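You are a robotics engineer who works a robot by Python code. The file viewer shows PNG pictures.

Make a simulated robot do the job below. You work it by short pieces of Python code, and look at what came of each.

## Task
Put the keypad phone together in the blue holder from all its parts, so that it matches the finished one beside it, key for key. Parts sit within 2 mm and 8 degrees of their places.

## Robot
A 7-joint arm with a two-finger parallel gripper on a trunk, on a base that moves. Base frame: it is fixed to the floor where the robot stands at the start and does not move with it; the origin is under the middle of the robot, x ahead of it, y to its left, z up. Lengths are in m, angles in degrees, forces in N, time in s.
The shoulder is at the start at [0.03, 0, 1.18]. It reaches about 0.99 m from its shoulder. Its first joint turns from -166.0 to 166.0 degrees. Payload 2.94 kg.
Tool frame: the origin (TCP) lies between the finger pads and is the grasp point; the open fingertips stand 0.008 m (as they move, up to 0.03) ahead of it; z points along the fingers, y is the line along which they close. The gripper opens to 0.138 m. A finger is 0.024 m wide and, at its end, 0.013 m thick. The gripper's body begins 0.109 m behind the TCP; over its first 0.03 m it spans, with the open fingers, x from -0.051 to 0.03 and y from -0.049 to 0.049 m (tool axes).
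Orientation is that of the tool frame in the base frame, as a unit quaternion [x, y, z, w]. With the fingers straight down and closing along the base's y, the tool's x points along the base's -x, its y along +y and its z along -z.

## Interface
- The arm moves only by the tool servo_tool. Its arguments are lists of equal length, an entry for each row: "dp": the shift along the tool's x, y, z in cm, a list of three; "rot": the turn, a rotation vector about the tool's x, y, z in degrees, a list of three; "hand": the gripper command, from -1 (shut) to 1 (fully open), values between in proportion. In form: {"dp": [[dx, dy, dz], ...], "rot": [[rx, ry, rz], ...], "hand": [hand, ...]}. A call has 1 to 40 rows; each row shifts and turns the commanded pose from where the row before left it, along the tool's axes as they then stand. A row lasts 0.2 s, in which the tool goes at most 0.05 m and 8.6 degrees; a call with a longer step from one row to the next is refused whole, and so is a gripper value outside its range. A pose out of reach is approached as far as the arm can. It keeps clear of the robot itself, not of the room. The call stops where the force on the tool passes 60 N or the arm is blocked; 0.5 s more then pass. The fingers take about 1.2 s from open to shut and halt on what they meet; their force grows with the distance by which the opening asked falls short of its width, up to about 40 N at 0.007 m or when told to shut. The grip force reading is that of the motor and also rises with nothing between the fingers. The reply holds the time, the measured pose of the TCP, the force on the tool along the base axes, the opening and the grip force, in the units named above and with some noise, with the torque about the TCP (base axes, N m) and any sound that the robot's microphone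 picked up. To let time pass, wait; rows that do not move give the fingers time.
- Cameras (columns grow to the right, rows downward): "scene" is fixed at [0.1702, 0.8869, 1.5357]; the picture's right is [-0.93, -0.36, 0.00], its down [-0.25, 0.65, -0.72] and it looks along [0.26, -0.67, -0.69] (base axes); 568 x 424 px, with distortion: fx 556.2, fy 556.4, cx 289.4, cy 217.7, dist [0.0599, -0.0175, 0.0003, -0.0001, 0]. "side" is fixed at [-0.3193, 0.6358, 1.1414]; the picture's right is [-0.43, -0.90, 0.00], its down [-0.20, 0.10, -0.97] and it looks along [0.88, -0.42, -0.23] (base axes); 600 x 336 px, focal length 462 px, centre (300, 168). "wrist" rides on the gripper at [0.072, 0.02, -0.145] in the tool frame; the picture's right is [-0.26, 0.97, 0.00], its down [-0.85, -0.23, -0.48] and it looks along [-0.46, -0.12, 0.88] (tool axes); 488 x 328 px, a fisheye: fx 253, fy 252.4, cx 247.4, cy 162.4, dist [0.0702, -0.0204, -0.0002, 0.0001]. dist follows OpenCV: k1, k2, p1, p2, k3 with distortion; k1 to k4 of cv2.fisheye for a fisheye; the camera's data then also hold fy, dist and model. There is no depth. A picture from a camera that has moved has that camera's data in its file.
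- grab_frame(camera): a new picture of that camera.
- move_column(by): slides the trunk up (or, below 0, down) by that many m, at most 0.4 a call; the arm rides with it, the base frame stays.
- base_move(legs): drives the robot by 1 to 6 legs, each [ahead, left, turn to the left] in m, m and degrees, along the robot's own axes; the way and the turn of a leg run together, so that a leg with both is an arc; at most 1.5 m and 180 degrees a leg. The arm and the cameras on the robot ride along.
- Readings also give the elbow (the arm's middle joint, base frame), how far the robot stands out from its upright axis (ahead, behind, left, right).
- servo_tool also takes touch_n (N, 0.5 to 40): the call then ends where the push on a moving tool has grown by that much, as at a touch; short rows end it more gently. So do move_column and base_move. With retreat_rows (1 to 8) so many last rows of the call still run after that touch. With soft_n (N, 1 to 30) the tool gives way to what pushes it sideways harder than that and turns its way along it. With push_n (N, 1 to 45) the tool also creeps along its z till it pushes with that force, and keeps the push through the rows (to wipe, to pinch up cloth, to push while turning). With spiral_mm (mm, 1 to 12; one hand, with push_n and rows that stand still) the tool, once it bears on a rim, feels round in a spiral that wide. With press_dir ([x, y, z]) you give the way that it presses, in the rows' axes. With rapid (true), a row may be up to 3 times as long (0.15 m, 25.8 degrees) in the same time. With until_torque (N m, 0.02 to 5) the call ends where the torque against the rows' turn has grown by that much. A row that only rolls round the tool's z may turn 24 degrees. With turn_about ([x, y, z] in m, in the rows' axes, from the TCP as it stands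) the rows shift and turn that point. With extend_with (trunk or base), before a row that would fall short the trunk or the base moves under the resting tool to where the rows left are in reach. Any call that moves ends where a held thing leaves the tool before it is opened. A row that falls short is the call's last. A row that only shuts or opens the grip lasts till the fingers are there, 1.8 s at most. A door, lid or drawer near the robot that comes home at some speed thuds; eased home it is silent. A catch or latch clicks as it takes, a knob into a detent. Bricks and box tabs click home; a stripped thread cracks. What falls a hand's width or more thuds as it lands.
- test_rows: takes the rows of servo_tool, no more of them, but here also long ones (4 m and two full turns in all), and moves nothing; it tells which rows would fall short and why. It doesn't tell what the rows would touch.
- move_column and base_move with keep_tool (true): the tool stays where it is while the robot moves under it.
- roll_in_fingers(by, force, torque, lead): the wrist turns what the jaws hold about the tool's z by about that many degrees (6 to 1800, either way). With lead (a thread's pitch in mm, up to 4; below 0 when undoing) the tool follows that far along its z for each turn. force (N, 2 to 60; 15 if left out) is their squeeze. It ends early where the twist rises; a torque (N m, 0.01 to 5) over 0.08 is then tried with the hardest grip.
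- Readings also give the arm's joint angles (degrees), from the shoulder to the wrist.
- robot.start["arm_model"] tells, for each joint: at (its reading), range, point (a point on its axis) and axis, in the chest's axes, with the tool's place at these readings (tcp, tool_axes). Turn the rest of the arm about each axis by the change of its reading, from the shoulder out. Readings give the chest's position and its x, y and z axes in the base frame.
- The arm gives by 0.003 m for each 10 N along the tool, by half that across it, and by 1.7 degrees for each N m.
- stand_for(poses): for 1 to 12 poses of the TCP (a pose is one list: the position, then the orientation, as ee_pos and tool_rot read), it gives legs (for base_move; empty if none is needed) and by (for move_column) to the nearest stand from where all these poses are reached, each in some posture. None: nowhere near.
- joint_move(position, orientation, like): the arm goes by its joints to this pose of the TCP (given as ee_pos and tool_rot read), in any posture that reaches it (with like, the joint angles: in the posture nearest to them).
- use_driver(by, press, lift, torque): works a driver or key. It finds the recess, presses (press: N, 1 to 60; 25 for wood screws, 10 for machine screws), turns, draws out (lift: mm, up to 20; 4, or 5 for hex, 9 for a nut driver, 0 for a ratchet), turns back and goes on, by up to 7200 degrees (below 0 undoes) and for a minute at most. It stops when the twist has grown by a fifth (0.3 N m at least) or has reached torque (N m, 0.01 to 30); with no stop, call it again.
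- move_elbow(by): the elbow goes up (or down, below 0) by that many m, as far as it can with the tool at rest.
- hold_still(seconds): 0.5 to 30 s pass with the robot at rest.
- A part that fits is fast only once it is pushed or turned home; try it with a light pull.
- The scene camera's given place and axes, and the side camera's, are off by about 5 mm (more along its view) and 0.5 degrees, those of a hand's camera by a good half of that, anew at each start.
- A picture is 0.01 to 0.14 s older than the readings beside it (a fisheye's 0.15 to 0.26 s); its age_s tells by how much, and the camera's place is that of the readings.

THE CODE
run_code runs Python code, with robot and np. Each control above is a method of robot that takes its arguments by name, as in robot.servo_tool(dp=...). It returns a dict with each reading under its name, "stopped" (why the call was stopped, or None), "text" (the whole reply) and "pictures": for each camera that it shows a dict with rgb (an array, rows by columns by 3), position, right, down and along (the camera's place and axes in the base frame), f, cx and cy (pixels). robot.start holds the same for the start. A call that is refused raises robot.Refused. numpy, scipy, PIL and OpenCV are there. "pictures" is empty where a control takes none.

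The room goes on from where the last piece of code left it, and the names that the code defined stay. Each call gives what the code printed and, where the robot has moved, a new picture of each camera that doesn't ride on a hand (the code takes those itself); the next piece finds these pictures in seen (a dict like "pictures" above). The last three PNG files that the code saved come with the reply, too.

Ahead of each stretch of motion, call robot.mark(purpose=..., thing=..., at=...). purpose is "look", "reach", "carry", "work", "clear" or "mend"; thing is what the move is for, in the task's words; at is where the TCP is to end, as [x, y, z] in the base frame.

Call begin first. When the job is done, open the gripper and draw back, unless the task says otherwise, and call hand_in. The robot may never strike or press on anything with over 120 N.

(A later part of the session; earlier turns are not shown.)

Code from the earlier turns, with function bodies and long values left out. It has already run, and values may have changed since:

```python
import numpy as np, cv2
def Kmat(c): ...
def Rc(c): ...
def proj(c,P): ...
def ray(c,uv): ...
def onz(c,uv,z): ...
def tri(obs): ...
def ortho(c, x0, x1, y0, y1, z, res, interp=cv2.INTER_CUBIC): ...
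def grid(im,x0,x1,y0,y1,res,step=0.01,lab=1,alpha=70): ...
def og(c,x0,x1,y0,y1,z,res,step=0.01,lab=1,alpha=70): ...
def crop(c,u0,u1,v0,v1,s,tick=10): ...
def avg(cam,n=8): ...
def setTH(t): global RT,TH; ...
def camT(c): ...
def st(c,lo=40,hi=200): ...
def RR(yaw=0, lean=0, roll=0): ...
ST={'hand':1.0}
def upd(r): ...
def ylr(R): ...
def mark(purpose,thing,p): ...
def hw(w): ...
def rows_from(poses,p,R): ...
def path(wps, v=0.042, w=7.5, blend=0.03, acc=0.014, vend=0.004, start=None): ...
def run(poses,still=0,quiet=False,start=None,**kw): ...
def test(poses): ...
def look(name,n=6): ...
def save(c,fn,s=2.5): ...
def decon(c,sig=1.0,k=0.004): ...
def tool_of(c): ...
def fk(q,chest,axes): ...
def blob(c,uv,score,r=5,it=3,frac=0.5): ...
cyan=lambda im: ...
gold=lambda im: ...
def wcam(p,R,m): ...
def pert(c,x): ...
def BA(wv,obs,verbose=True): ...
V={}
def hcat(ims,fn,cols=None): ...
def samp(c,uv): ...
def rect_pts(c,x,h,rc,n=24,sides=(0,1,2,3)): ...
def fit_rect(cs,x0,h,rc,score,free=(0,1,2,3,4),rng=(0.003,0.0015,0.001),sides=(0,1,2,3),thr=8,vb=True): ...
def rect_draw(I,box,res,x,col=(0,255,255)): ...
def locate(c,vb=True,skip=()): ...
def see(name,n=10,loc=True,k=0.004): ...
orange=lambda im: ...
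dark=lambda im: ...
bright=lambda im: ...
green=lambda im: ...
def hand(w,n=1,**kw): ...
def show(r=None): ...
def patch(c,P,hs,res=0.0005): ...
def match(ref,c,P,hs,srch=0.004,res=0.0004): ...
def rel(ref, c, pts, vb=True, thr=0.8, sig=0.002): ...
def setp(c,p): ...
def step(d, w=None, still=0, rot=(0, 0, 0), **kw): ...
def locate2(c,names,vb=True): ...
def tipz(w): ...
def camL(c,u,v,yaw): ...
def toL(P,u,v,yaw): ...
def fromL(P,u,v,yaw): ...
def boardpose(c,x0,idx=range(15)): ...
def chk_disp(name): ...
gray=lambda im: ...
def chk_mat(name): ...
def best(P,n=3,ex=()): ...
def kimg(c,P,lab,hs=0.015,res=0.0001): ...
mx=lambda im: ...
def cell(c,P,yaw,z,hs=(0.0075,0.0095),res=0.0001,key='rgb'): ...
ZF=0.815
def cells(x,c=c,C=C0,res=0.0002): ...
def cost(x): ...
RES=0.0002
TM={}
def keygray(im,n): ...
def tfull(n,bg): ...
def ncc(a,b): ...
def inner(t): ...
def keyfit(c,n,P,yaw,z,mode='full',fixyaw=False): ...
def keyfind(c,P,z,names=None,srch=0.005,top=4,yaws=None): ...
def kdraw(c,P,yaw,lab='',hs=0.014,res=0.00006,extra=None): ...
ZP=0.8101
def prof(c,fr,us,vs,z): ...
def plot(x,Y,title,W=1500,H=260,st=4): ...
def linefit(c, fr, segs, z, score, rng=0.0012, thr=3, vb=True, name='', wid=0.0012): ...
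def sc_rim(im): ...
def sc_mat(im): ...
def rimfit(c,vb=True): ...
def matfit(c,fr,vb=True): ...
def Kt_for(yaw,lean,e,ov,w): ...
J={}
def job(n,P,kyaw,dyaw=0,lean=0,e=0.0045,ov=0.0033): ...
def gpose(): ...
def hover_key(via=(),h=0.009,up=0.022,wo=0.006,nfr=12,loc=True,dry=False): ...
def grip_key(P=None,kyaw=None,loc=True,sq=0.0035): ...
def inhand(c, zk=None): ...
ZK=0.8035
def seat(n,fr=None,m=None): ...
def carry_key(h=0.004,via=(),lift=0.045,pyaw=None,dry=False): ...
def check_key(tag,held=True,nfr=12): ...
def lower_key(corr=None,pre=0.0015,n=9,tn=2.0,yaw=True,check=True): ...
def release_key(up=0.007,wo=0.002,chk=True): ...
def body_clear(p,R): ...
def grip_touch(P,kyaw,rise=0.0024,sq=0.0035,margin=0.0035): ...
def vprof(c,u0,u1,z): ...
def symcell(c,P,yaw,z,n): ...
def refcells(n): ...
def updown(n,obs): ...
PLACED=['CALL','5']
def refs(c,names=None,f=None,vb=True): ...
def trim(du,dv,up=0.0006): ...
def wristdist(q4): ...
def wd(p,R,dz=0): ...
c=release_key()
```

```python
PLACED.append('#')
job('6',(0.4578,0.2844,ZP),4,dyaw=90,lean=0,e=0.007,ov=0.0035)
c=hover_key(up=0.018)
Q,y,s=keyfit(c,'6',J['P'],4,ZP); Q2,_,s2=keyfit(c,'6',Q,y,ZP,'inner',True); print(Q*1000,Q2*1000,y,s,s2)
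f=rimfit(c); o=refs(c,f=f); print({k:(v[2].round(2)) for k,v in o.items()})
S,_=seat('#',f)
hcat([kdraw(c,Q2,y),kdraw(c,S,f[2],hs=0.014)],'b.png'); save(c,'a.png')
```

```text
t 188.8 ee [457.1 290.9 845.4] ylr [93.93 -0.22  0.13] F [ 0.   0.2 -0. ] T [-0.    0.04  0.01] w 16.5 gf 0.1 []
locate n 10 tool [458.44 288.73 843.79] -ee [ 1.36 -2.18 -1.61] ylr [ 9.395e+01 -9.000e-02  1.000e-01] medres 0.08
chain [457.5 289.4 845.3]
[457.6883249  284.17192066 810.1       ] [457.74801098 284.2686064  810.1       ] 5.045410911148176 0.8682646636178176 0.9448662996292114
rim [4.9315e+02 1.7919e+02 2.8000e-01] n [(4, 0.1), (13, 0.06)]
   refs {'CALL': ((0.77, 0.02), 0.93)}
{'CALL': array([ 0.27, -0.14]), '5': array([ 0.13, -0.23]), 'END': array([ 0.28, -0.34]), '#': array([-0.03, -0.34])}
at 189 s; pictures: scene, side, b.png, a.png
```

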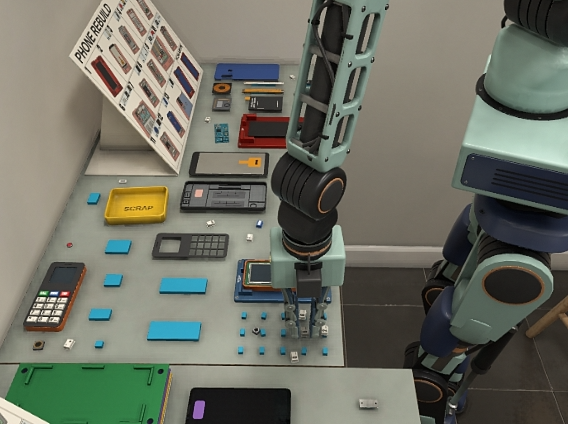

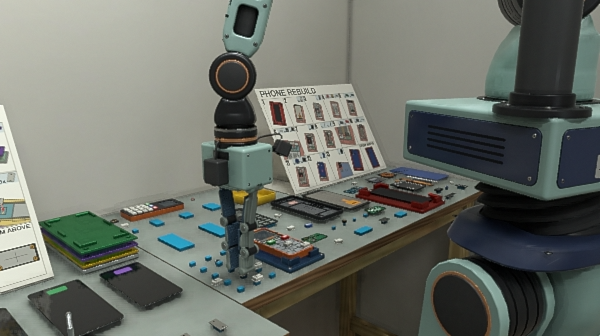

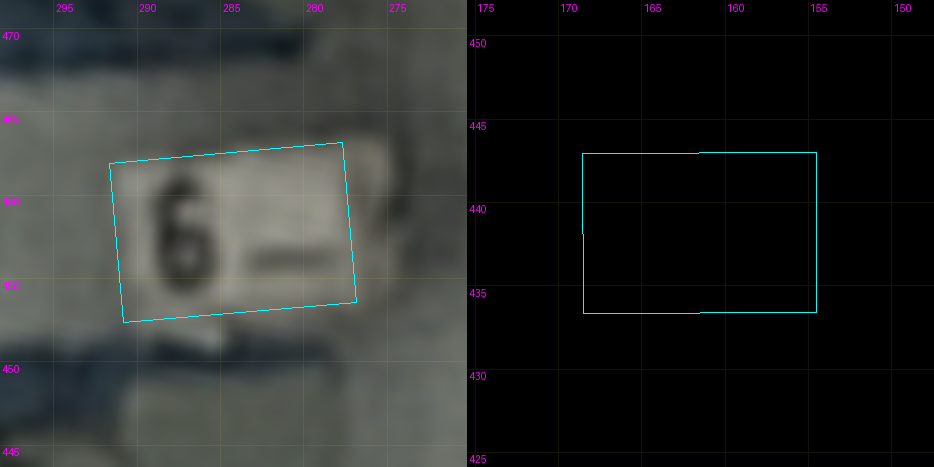

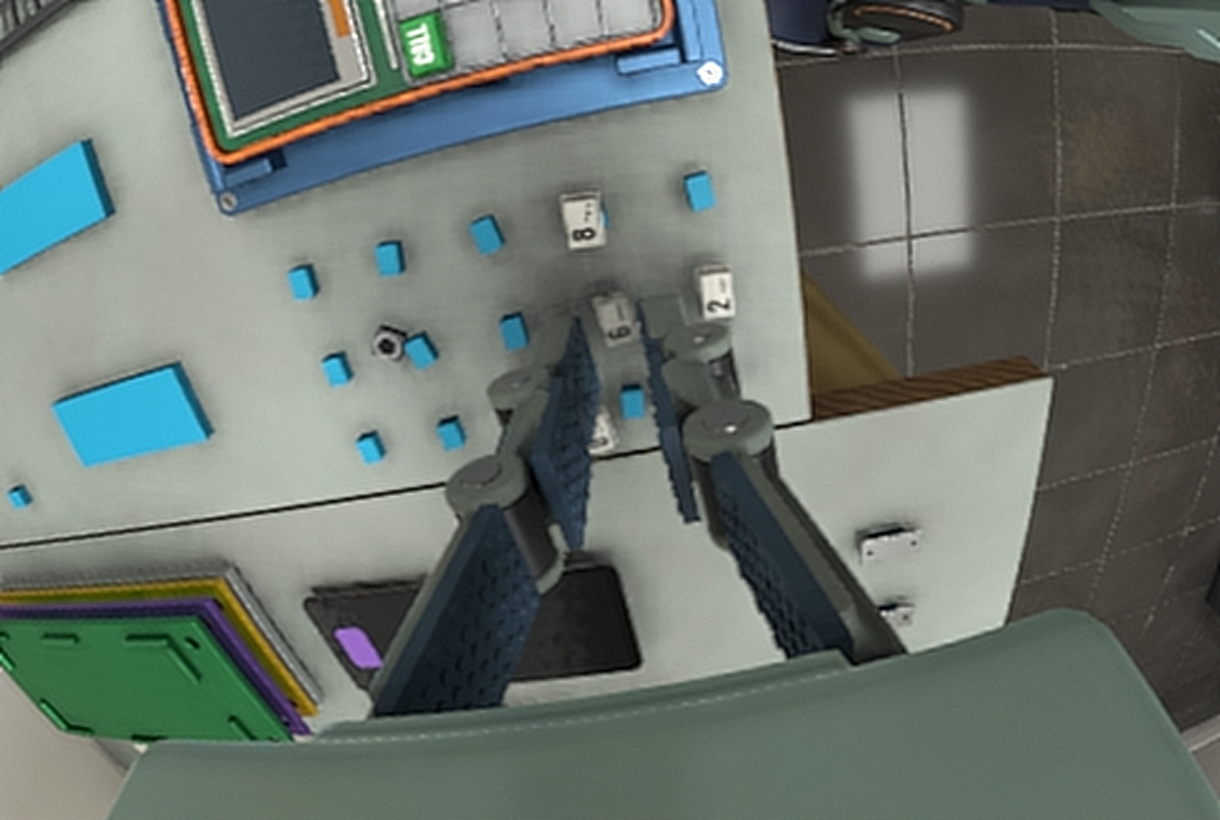

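```python
c=grip_key(Q2,5.0)
K,Q,yaw=inhand(c,ZP)
hcat([kdraw(c,Q,yaw)],'b.png'); save(c,'a.png')
```

```text
t 190.4 ee [455.3 293.2 837.6] ylr [ 9.476e+01 -2.500e-01 -3.000e-02] F [ 0.1  0.1 -0.1] T [ 0.01  0.01 -0.01] w 9.7 gf 21.0 []
t 190.9 ee [455.4 293.1 837.6] ylr [ 9.476e+01 -2.500e-01 -3.000e-02] F [ 0.2 -0.4 -0.1] T [-0.   -0.01 -0.02] w 9.7 gf 26.1 []
locate n 10 tool [457.09 289.75 836.45] -ee [ 1.73 -3.4  -1.15] ylr [94.88 -0.17 -0.  ] medres 0.1
in hand [ 5.49 -0.14 26.36] planned [ 5.    0.   26.22] full-fit d [-0.01  0.12] dyaw -0.1 ncc 0.69 0.82
at 191 s; pictures: scene, side, b.png, a.png
```

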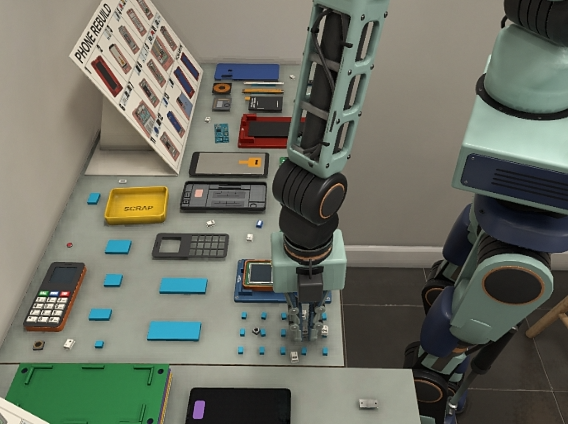

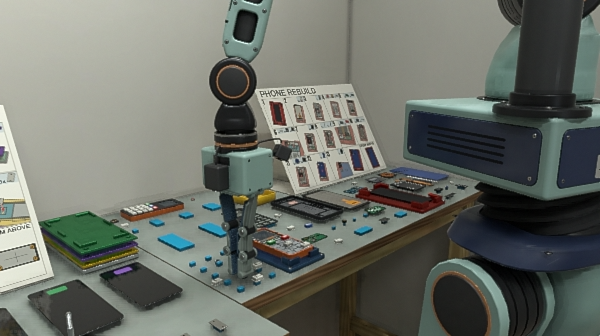

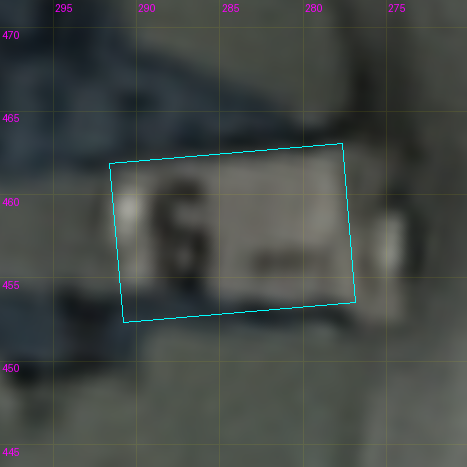

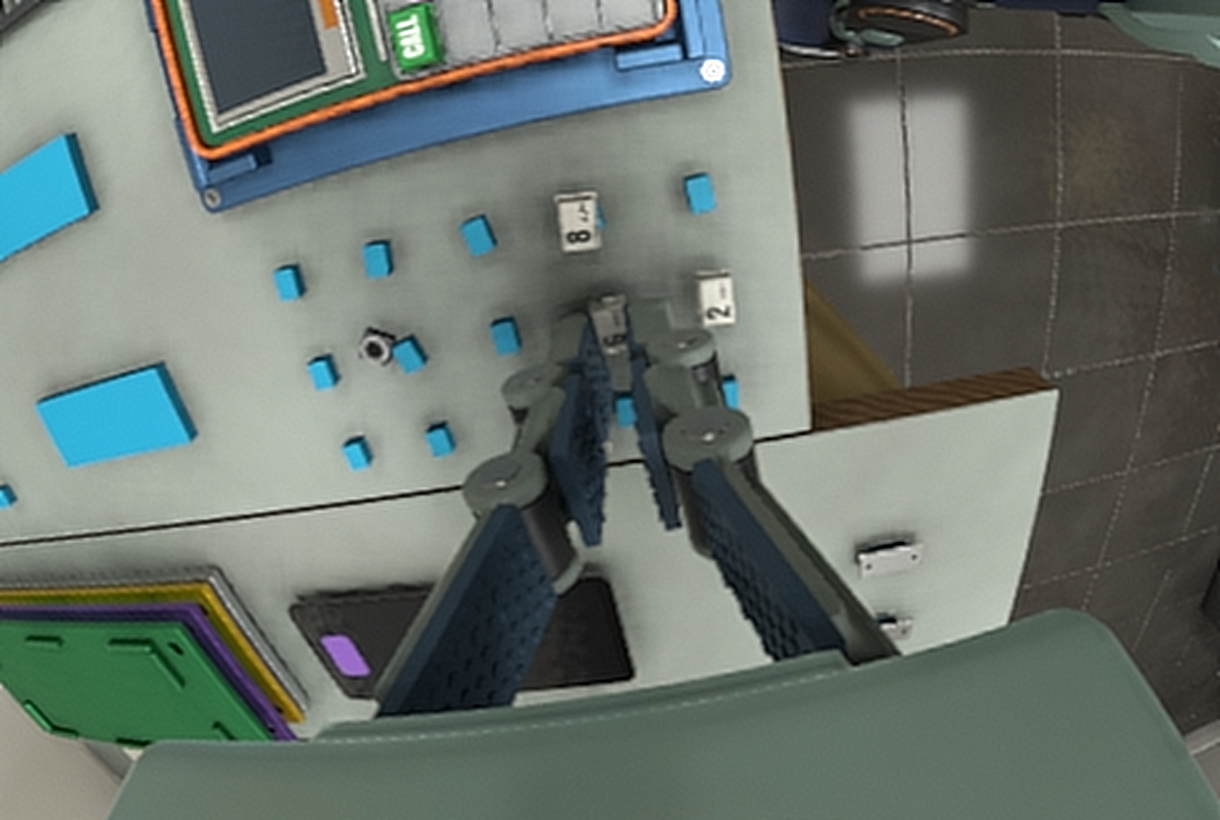

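```python
J['Kt']=K
c=carry_key(h=0.0055,lift=0.035)
o=refs(c); print({k:(v[2].round(2)) for k,v in o.items()}); save(c,'a.png')
S,_=seat('#'); kdraw(c,S,0.3).save('c.png')
```

```text
t 193.0 ee [463.2 168.3 857.9] ylr [9.063e+01 3.000e-02 1.600e-01] F [-0.  -0.1 -0.2] T [ 0.01 -0.06  0.01] w 9.7 gf 26.3 []
locate n 5 tool [464.5  166.27 857.06] -ee [ 1.28 -2.   -0.84] ylr [9.056e+01 6.000e-02 3.000e-02] medres 0.06
rim [493.74 178.59   0.54] n [(9, 0.16), (16, 0.07)]
mat [ 4.6419e+02  1.7791e+02 -2.0000e-02] n [(4, 0.05), (0, None)]
   mat in rim [-29.55  -0.4 ] -0.56
in hand [ 5.43 -0.15 26.36] planned [ 5.49 -0.14 26.36] full-fit d [-0.03 -0.13] dyaw -0.5 ncc 0.65 0.82
   key - seat (by mat) [ 0.5  -0.04  4.99] (by rim) [ 0.69 -0.04  4.99] yaw 0.57
   refs {'END': ((0.01, 0.54), 0.86), '#': ((-0.38, 1.59), 0.89)}
{'CALL': array([0.25, 0.57]), '5': array([0.1 , 0.47]), 'END': array([0.24, 0.37]), '#': array([-0.05,  0.38])}
at 193 s; pictures: scene, side, b.png, a.png, c.png
```

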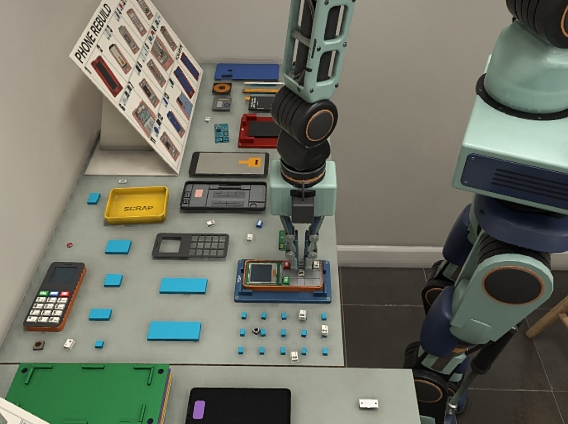

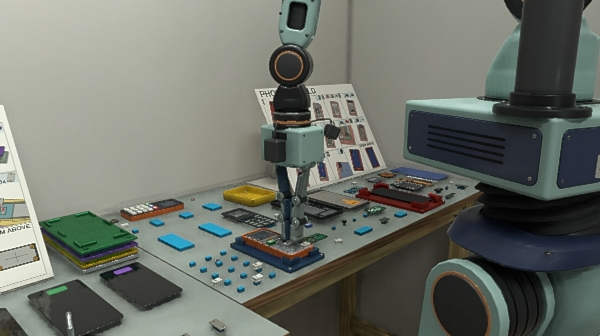

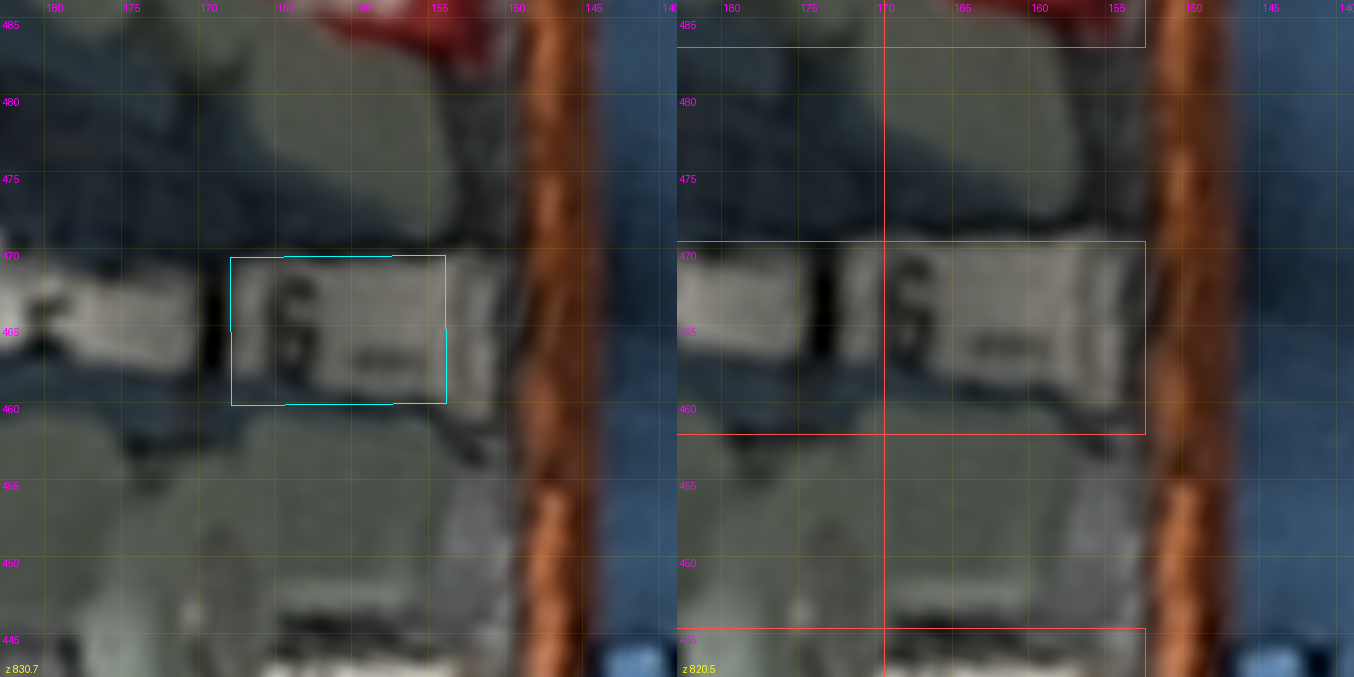

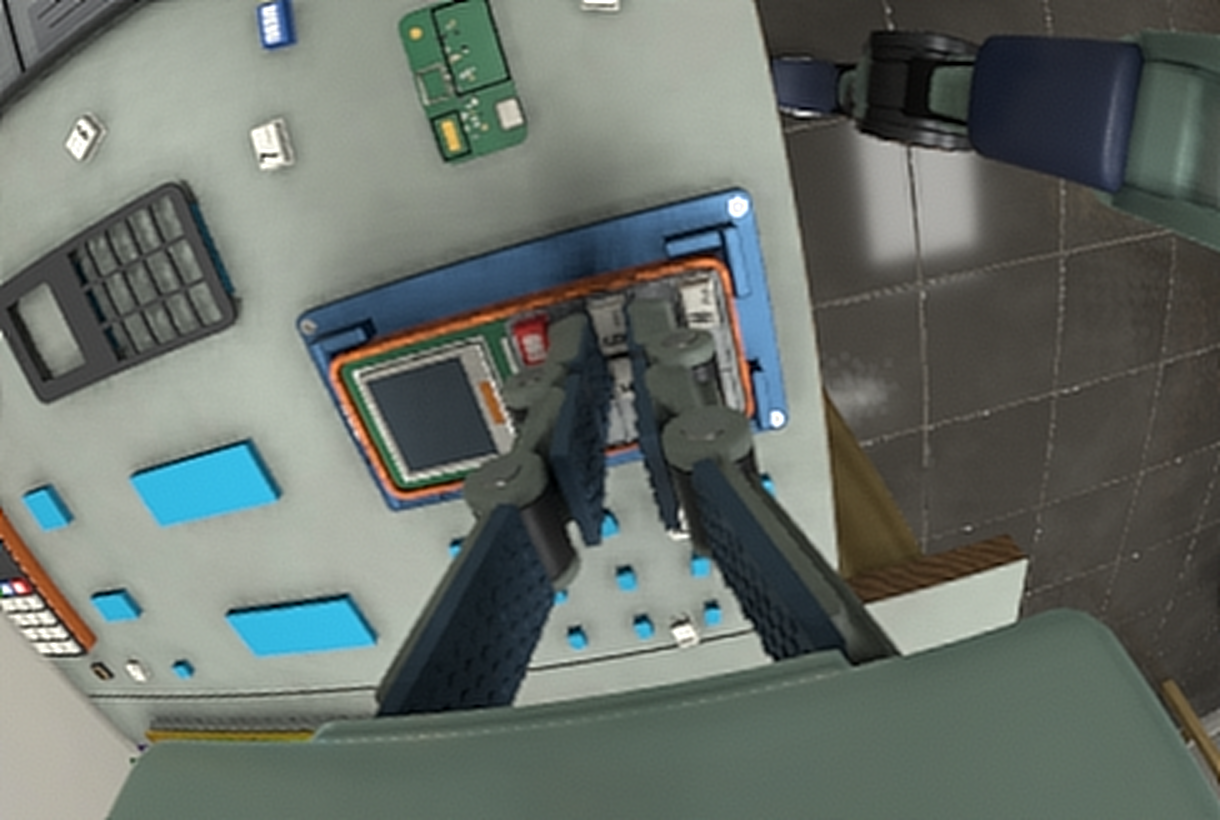

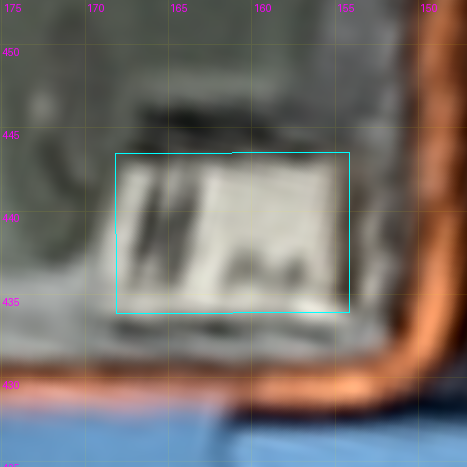

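```python
AFTER={'CALL':'CALL_s','5':'5_r','END':'END_r','#':'#_r'}
RF={}
def trik(names=None,vb=True,thr=0.8):
    ks=list(V.keys()); res={}
    for n in names or AFTER:
        A_=[];b_=[];L=[]
        for k in ks[ks.index(AFTER[n]):]:
            c_=V[k]
            if np.linalg.norm(c_['tp'][:2]-[0.47,0.18])>0.16: continue
            if k not in RF:
                try: RF[k]=rimfit(c_,False)
                except Exception as ex: RF[k]=None
            if RF[k] is None: continue
            o,s,sl=refs(c_,[n],RF[k],False)[n]
            if not s>thr: continue
            A_+=[[1,0,sl[0]],[0,1,sl[1]]]; b_+=list(o*1000); L.append((k,(o*1000).round(2).tolist(),sl.round(2).tolist(),round(float(s),2)))
        x=np.linalg.lstsq(np.array(A_),np.array(b_),rcond=None)[0] if len(L)>1 else None
        print(n,'du,dv,h',None if x is None else x.round(2)); res[n]=x
        if vb: [print('    ',l) for l in L]
    return res
trik()
```

```text
CALL du,dv,h [0.45 0.18 0.87]
     ('END_p', [1.37, 0.31], [1.04, 0.13], 0.96)
     ('END_d', [1.29, 0.32], [1.03, 0.13], 0.97)
     ('END_r', [1.34, 0.25], [0.96, 0.12], 0.95)
     ('6_h', [0.77, 0.02], [0.27, -0.14], 0.93)
     ('6_g', [0.64, 0.05], [0.29, -0.15], 0.91)
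5 du,dv,h [0.11 0.39 1.25]
     ('5_r', [0.08, 1.15], [0.12, 0.74], 0.86)
     ('END_p', [1.3, 0.45], [0.84, 0.0], 0.9)
     ('END_d', [1.17, 0.45], [0.84, -0.01], 0.93)
     ('END_r', [1.1, 0.42], [0.78, -0.01], 0.94)
END du,dv,h [-0.19  0.22  1.13]
     ('END_r', [0.96, 0.17], [0.96, -0.13], 0.93)
     ('6_p', [0.01, 0.54], [0.24, 0.37], 0.86)
# du,dv,h [-0.23  0.71  2.51]
     ('#_r', [1.71, 0.46], [0.76, -0.12], 0.91)
     ('6_p', [-0.38, 1.59], [-0.05, 0.38], 0.89)
at 193 s; pictures: none, as the robot has not moved
```

```python
c=lower_key(corr=(-0.0006,0.00025,0),pre=0.0015); o=refs(c)
```

```text
t 193.5 ee [462.2 168.9 856.9] ylr [9.012e+01 9.000e-02 7.000e-02] F [ 0.3 -0.4  0.5] T [0.   0.01 0.04] w 9.7 gf 26.6 []
t 195.2 ee [462.6 168.6 854.1] ylr [9.012e+01 9.000e-02 7.000e-02] F [-0.5  0.1 -0.6] T [-0.02 -0.    0.02] w 9.7 gf 25.9 ['stopped in row 6: the force on the tool changed by as much as was asked; the commanded pose now lies on the ro']
locate n 6 tool [463.78 166.69 853.36] -ee [ 1.18 -1.93 -0.74] ylr [ 9.005e+01  6.000e-02 -2.000e-02] medres 0.06
rim [493.83 178.53   0.66] n [(9, 0.21), (17, 0.17)]
mat [4.6382e+02 1.7778e+02 3.4000e-01] n [(2, 0.3), (0, None)]
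   mat in rim [-30.02  -0.4 ] -0.32
in hand [ 5.43 -0.12 26.36] planned [ 5.49 -0.14 26.36] full-fit d [ 0.02 -0.11] dyaw -0.7 ncc 0.66 0.84
   key - seat (by mat) [0.   0.5  1.29] (by rim) [-0.21  0.5   1.29] yaw -0.29
   refs {'END': ((-0.15, 0.65), 0.83), '#': ((-0.36, 1.65), 0.76)}
at 195 s; pictures: scene, side, b.png
```

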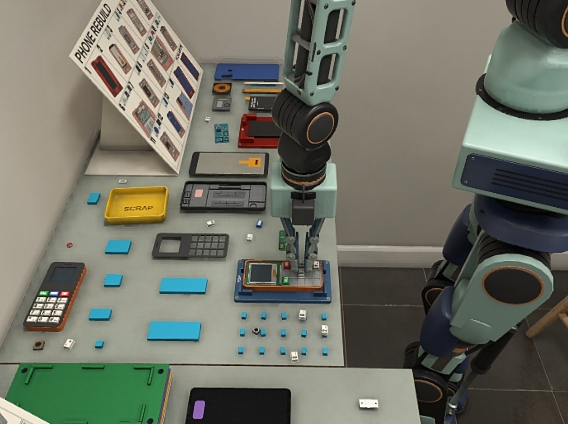

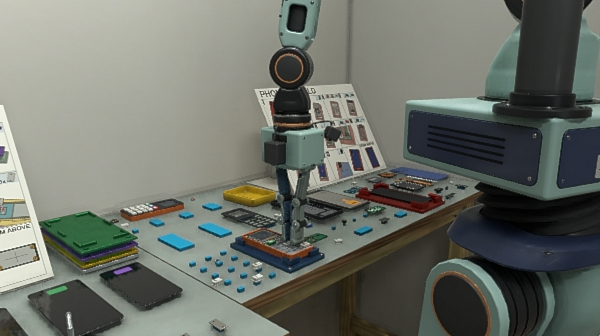

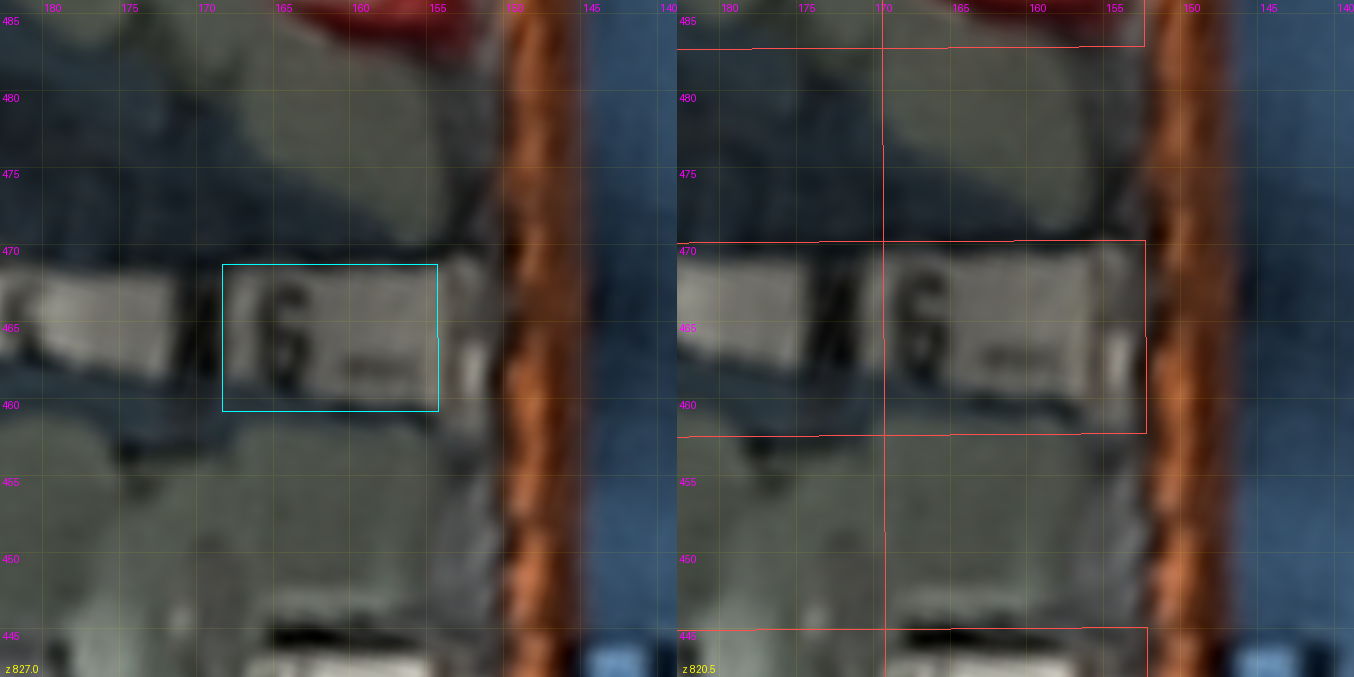

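```python
for k in ['CALL_g','CALL_t','CALL_d','CALL_r','CALL_s','5_t','5_h','5_g','5_p','5_d','5_r','END_t','END_g','END_d','#_t','#_g','#_d','6_g','6_p','6_d']:
    c_=V[k]; print(k,(c_['tp']*1000).round(2),(c_['ee']*1000).round(1),ylr(c_['tR']).round(1),round(c_['w']*1000,1), 'tip z %.1f'%((c_['tp']+c_['tR']@[0.012,0,tipz(c_['w'])])[2]*1000))
print(ST['r']['text'])
```

```text
CALL_g [573.91 298.77 830.03] [573.4 299.7 832.3] [ 5.3  0.1 -0.1] 14.0 tip z 799.9
CALL_t [573.02 298.69 827.99] [571.9 298.4 829.1] [ 5.2  0.1 -0.1] 20.3 tip z 797.5
CALL_d [497.56 195.64 852.89] [496.6 196.6 853.8] [ 0.5  0.  -0. ] 14.0 tip z 822.8
CALL_r [497.24 195.6  859.94] [496.5 197.9 860.8] [0.4 0.  0.1] 16.2 tip z 829.7
CALL_s [492.45 195.54 855.43] [492.  196.5 855.9] [0.4 0.  0.1] 6.2 tip z 826.0
5_t [876.11  69.86 829.95] [876.1  69.9 830.3] [-18.1  18.1   0.4] 14.5 tip z 797.6
5_h [875.01  71.77 841.3 ] [875.   71.8 841.3] [-17.4  18.   -0.4] 14.5 tip z 809.0
5_g [874.97  70.05 831.07] [874.7  70.8 832.1] [-18.1  18.2   0.4] 9.9 tip z 799.1
5_p [464.48 173.24 858.25] [462.6 174.4 858.9] [90.3 18.   0.1] 9.9 tip z 826.2
5_d [464.36 176.59 853.23] [462.7 178.9 854.4] [90.4 18.1  0.1] 9.9 tip z 821.2
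5_r [464.16 176.   863.81] [462.9 178.4 864.8] [90.3 18.1  0.1] 11.5 tip z 831.7
END_t [873.96 -50.11 830.23] [874.  -50.1 832.5] [-43.   26.   -0.1] 20.3 tip z 797.6
END_g [872.84 -50.33 831.2 ] [871.8 -48.8 831.6] [-43.1  26.   -0.1] 13.6 tip z 798.9
END_d [483.07 161.66 854.73] [482.9 161.4 855.7] [ 0.4 26.  -0. ] 13.6 tip z 822.5
#_t [ 443.29 -538.19  830.22] [ 443.3 -538.2  831.7] [-93.   18.3  -0.2] 19.0 tip z 797.6
#_g [ 443.4  -536.41  831.3 ] [ 442.7 -533.9  832.8] [-93.   18.2  -0.2] 13.7 tip z 799.0
#_d [436.61 161.45 854.79] [435.5 162.4 854.9] [-0.3 18.4  0.1] 13.7 tip z 822.5
6_g [457.09 289.75 836.45] [455.4 293.1 837.6] [94.9 -0.2 -0. ] 9.7 tip z 806.7
6_p [464.5  166.27 857.06] [463.2 168.3 857.9] [90.6  0.1  0. ] 9.7 tip z 827.3
6_d [463.78 166.69 853.36] [462.6 168.6 854.1] [90.   0.1 -0. ] 9.7 tip z 823.6
t: 195.2
ee_pos: [0.3748, 0.3193, 0.8541]
tool_rot: [0.822, -0.57, -0.001, 0.0]
wrist_force: [-0.5, -0.1, -0.6]
wrist_torque: [-0.02, -0.01, 0.02]
grip_width: 0.0097
gripper_force: 25.9
joint angles: [-38.0, 43.9, 3.8, 127.8, -16.7, 8.8, -53.3]
elbow: [0.3207, 0.2502, 1.4661]
joints allow a turn about the tool's z of: [310.0, -170.0]
trunk travel left (down, up): [-0.452, 0.002]
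robot x, y, heading: [0.0762, 0.082, -0.0]
stands out: [0.354, 0.283, 0.291, 0.283]
chest position: [0.0756, 0.0805, 1.2314]
chest axes: [[1.0, -0.001, 0.0], [0.001, 1.0, 0.0], [0.0, 0.0, 1.0]]
stopped in row 6: the force on the tool changed by as much as was asked; the commanded pose now lies on the row's line, as far along as the tool got
at 195 s; pictures: none, as the robot has not moved
```

```python
def trikey(n,P,yaw,z,ks=None,thr=0.82,vb=True):
    A_=[];b_=[];L=[]
    for k in ks or V.keys():
        c_=V[k]
        if 'tp' not in c_ or np.linalg.norm(c_['tp'][:2]-[0.49,0.2])>0.2: continue
        try:
            T=inner(TM[n]).astype(np.float32); m=cv2.matchTemplate(cell(c_,np.r_[P[:2],z],yaw,z,hs=(0.006,0.0082),res=RES).astype(np.float32),T,cv2.TM_CCOEFF_NORMED); a,b=np.unravel_index(m.argmax(),m.shape)
            if m.max()<thr-0.1: continue
            Q,_,s=keyfit(c_,n,fromL([0.002-a*RES,0.002-b*RES,0],P[0],P[1],yaw),yaw,z,'inner',True)
        except Exception as ex: continue
        if not s>thr: continue
        d=Q-c_['position']; sl=d[:2]/-d[2]; o=(Q[:2]-P[:2])*1000
        A_+=[[1,0,sl[0]],[0,1,sl[1]]]; b_+=list(o); L.append((k,o.round(2).tolist(),sl.round(2).tolist(),round(float(s),2)))
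    A_=np.array(A_); b_=np.array(b_); x=np.linalg.lstsq(A_,b_,rcond=None)[0]; r_=A_@x-b_; w_=np.abs(r_)<max(0.25,2*np.median(np.abs(r_))); x=np.linalg.lstsq(A_[w_],b_[w_],rcond=None)[0]
    print(n,len(L),'u,v,z',(np.r_[P[:2],z]*1000+x).round(2),'medres %.2f'%np.median(np.abs(A_@x-b_)))
    if vb: [print('    ',l) for l in L]
    return np.r_[P[:2],z]+x/1000
for n,P_,y_,z_ in [('2',(0.4268,0.2814),-4.6,ZP),('8',(0.4614,0.2527),-6,ZP),('1',(0.4428,0.0645),-19,ZK),('7',(0.5588,0.079),-4.5,ZK),('0',(0.4725,0.3237),7,ZK)]:
    trikey(n,np.array(P_),y_,z_,vb=(n=='8'))
```

```text
2 27 u,v,z [426.87 280.87 810.71] medres 0.06
8 38 u,v,z [461.46 252.39 810.66] medres 0.04
     ('sh2', [0.15, -0.23], [0.2, 0.3], 0.97)
     ('sh3', [0.08, -0.13], [0.2, 0.31], 0.97)
     ('sh4', [0.12, -0.09], [0.22, 0.32], 0.97)
     ('sh5', [0.17, -0.18], [0.22, 0.32], 0.97)
     ('sp6', [0.12, -0.07], [-0.03, 0.31], 0.94)
     ('sp7', [0.07, -0.16], [-0.01, 0.32], 0.93)
     ('sp8', [0.1, -0.15], [-0.01, 0.32], 0.96)
     ('sp9', [0.14, -0.09], [-0.01, 0.3], 0.97)
     ('sp10', [0.16, -0.17], [-0.02, 0.32], 0.96)
     ('sp11', [0.21, -0.22], [-0.01, 0.27], 0.93)
     ('ba2', [0.01, -0.26], [-0.16, 0.02], 0.94)
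     ('ba3', [-0.03, -0.3], [-0.16, 0.02], 0.92)
     ('ba4', [-0.02, -0.28], [-0.16, 0.03], 0.92)
     ('bd2', [0.1, -0.24], [0.19, 0.29], 0.97)
     ('bd3', [0.13, -0.14], [0.19, 0.3], 0.98)
     ('bd4', [0.19, -0.19], [0.2, 0.3], 0.97)
     ('bd5', [0.08, -0.12], [0.19, 0.28], 0.97)
     ('bd6', [0.14, -0.1], [0.26, 0.31], 0.98)
     ('di2', [0.08, -0.12], [0.02, 0.3], 0.97)
     ('di3', [0.1, -0.07], [0.01, 0.3], 0.97)
     ('di4', [0.08, -0.02], [0.01, 0.29], 0.96)
     ('di5', [0.09, -0.04], [0.01, 0.3], 0.96)
     ('ma2', [0.11, -0.13], [0.35, 0.29], 0.96)
     ('ma3', [0.26, -0.22], [0.35, 0.3], 0.96)
     ('ma4', [0.23, -0.21], [0.33, 0.29], 0.97)
     ('ma5', [0.14, -0.09], [0.36, 0.3], 0.97)
     ('CALL_p', [0.14, -0.32], [0.18, 0.2], 0.97)
     ('CALL_d', [0.19, -0.26], [0.18, 0.21], 0.96)
     ('CALL_r', [0.16, -0.22], [0.18, 0.2], 0.97)
     ('CALL_s', [0.13, -0.22], [0.2, 0.21], 0.96)
     ('END_p', [0.51, 0.17], [0.73, 0.51], 0.97)
     ('END_d', [0.5, -0.0], [0.73, 0.51], 0.97)
     ('END_r', [0.49, 0.01], [0.68, 0.48], 0.97)
     ('#_p', [0.49, -0.05], [0.84, 0.47], 0.94)
     ('#_d', [0.54, -0.02], [0.86, 0.45], 0.94)
     ('#_r', [0.6, -0.14], [0.82, 0.43], 0.94)
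     ('6_h', [0.02, -0.14], [0.09, 0.19], 0.95)
     ('6_g', [-0.02, -0.25], [0.1, 0.19], 0.94)
1 36 u,v,z [443.31  63.89 804.13] medres 0.22
7 24 u,v,z [559.02  78.15 804.28] medres 0.21
0 35 u,v,z [473.09 325.   803.36] medres 0.05
at 195 s; pictures: none, as the robot has not moved
```

```python
r=step([[0,-0.0001,-0.0005]]*4,touch_n=4)
c=check_key('_d'); o=refs(c)
```

```text
t 196.8 ee [462.7 168.  854. ] ylr [9.012e+01 9.000e-02 7.000e-02] F [ 0.6 -0.7  1.1] T [-0.02 -0.   -0.02] w 9.7 gf 26.3 ['stopped in row 4: the force on the tool changed by as much as was asked; the commanded pose now lies on the ro']
locate n 6 tool [463.87 166.05 853.61] -ee [ 1.17 -1.99 -0.39] ylr [ 9.004e+01  6.000e-02 -1.000e-02] medres 0.06
rim [493.75 178.51   0.74] n [(9, 0.25), (16, 0.11)]
mat [464.05 177.72   0.48] n [(3, 0.01), (0, None)]
   mat in rim [-29.71  -0.4 ] -0.26
in hand [ 5.44 -0.14 26.36] planned [ 5.49 -0.14 26.36] full-fit d [-0.01 -0.21] dyaw -0.9 ncc 0.61 0.84
   key - seat (by mat) [-0.17 -0.08  1.54] (by rim) [-0.05 -0.08  1.54] yaw -0.44
   refs {'END': ((0.03, 0.3), 0.84), '#': ((-0.25, 0.98), 0.81)}
at 197 s; pictures: scene, side, b.png
```

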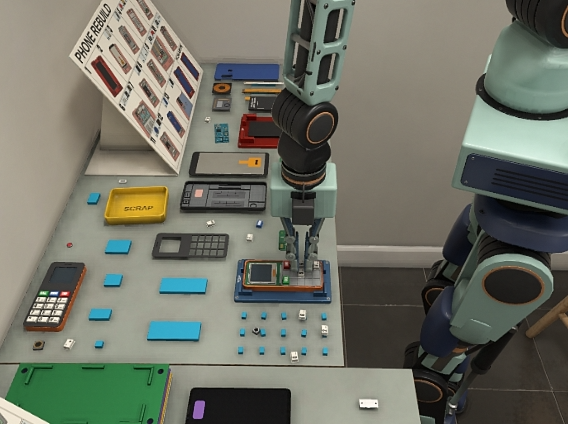

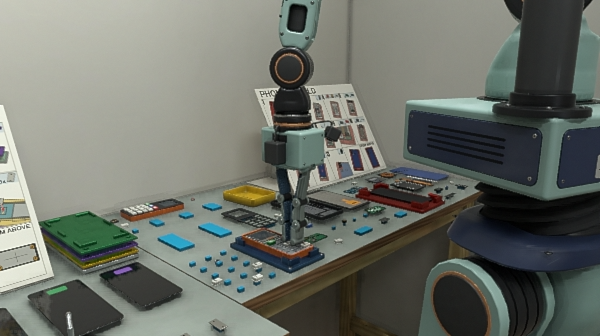

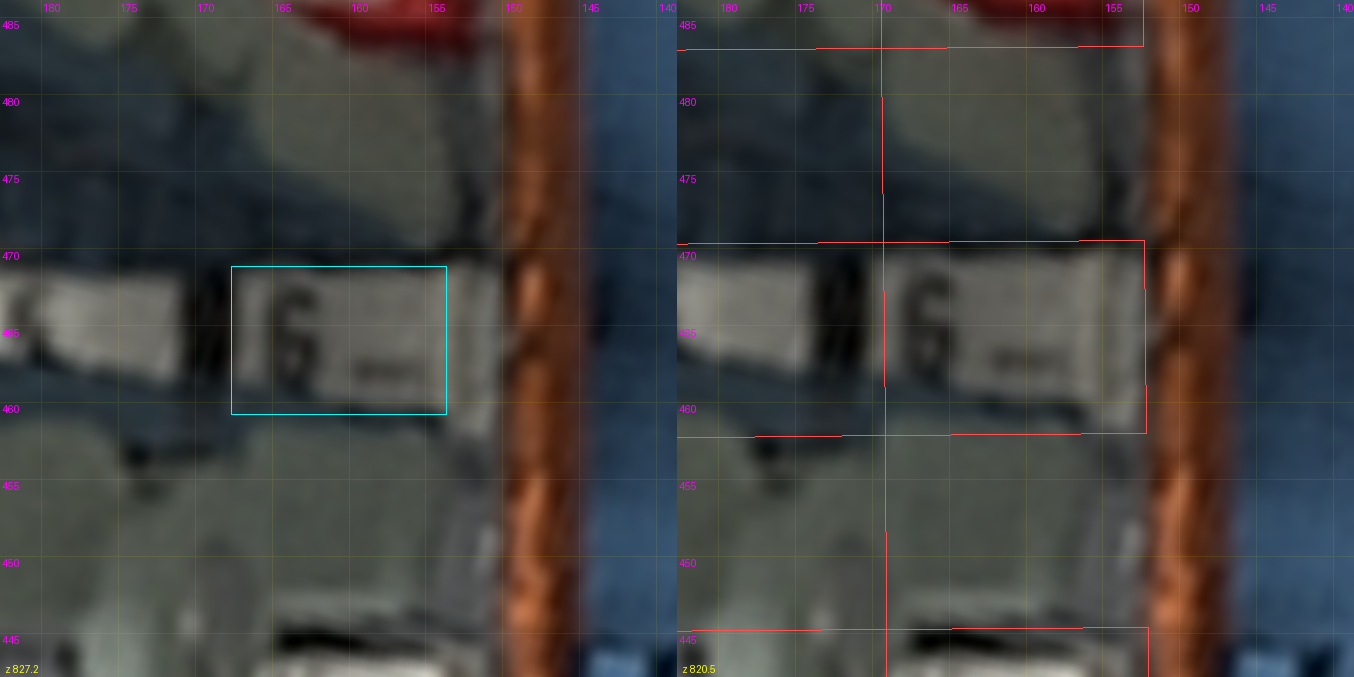

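```python
print(ZF)
ims=[]
for k in ['CALL_r','6_d']:
    ims.append(og(V[k],0.425,0.505,0.145,0.212,0.8212,0.0001,step=0.01,alpha=25))
hcat(ims,'a.png')
ims=[]
for k in ['#_r','END_r']:
    ims.append(og(V[k],0.425,0.505,0.145,0.212,0.8212,0.0001,step=0.01,alpha=25))
hcat(ims,'b.png')
hcat([kdraw(V[k],np.array([0.46146,0.25239,0.8107]),-6,k) for k in ['6_g','#_d','END_d']],'c.png')
```

```text
0.815
at 197 s; pictures: a.png, b.png, c.png
```

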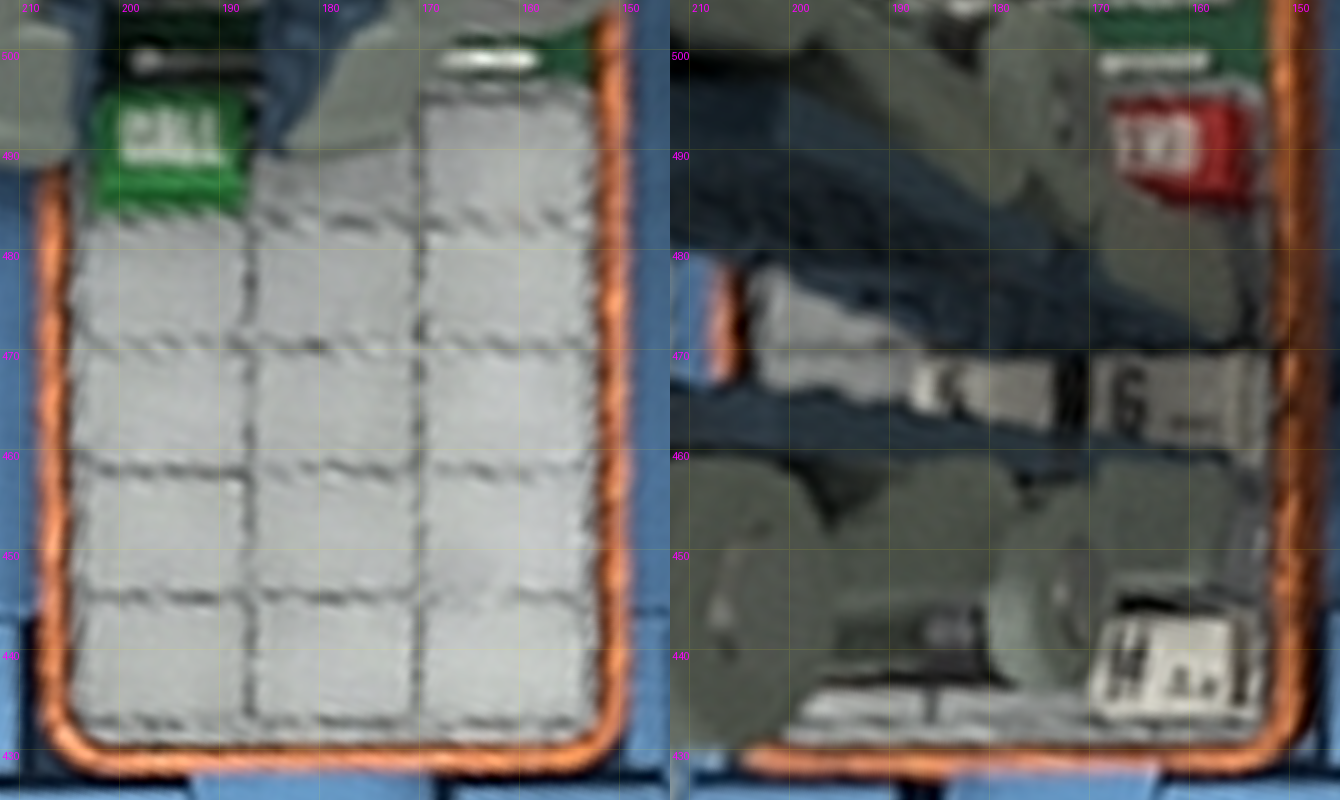

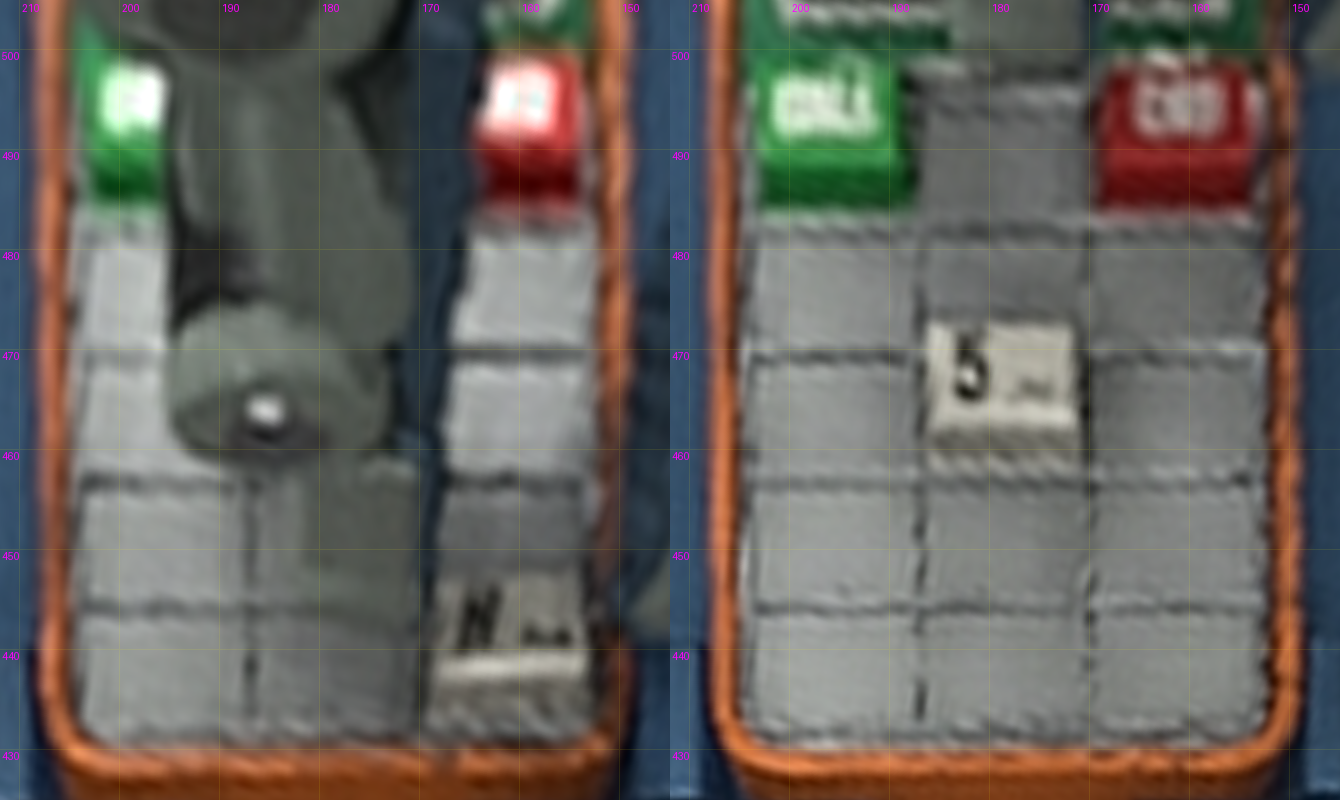

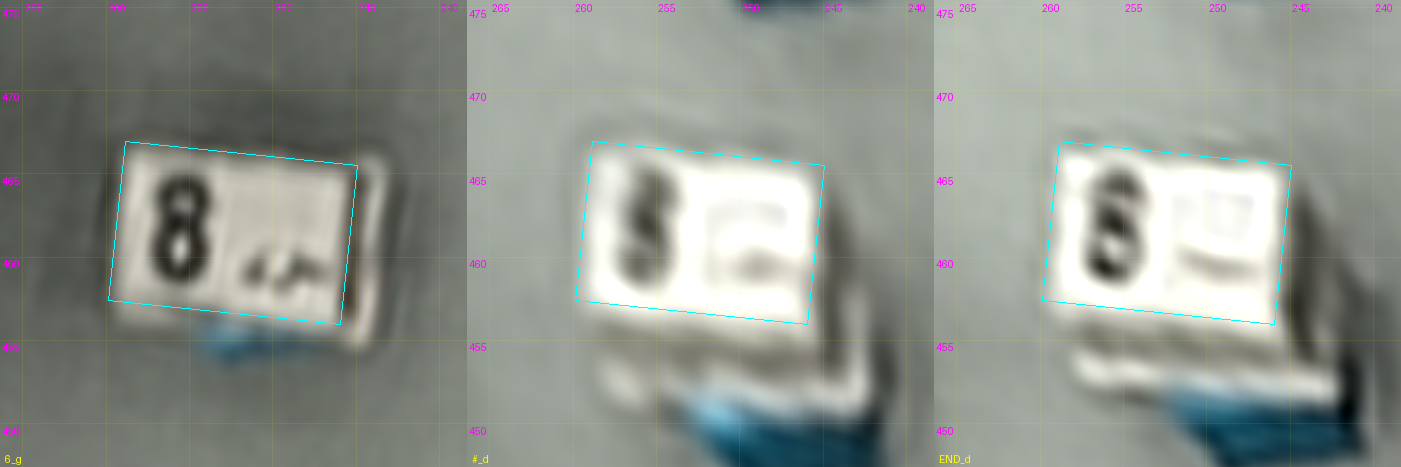

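```python
ims=[]
for k in ['6_p','6_d']:
    ims.append(og(V[k],0.425,0.455,0.145,0.212,0.8212,0.00005,step=0.005,alpha=25))
hcat(ims,'a.png',cols=1)
ims=[]
for k in ['6_p','6_d']:
    ims.append(og(V[k],0.455,0.505,0.145,0.212,0.8268,0.0001,step=0.005,alpha=25))
hcat(ims,'b.png')
```

```text
at 197 s; pictures: a.png, b.png
```

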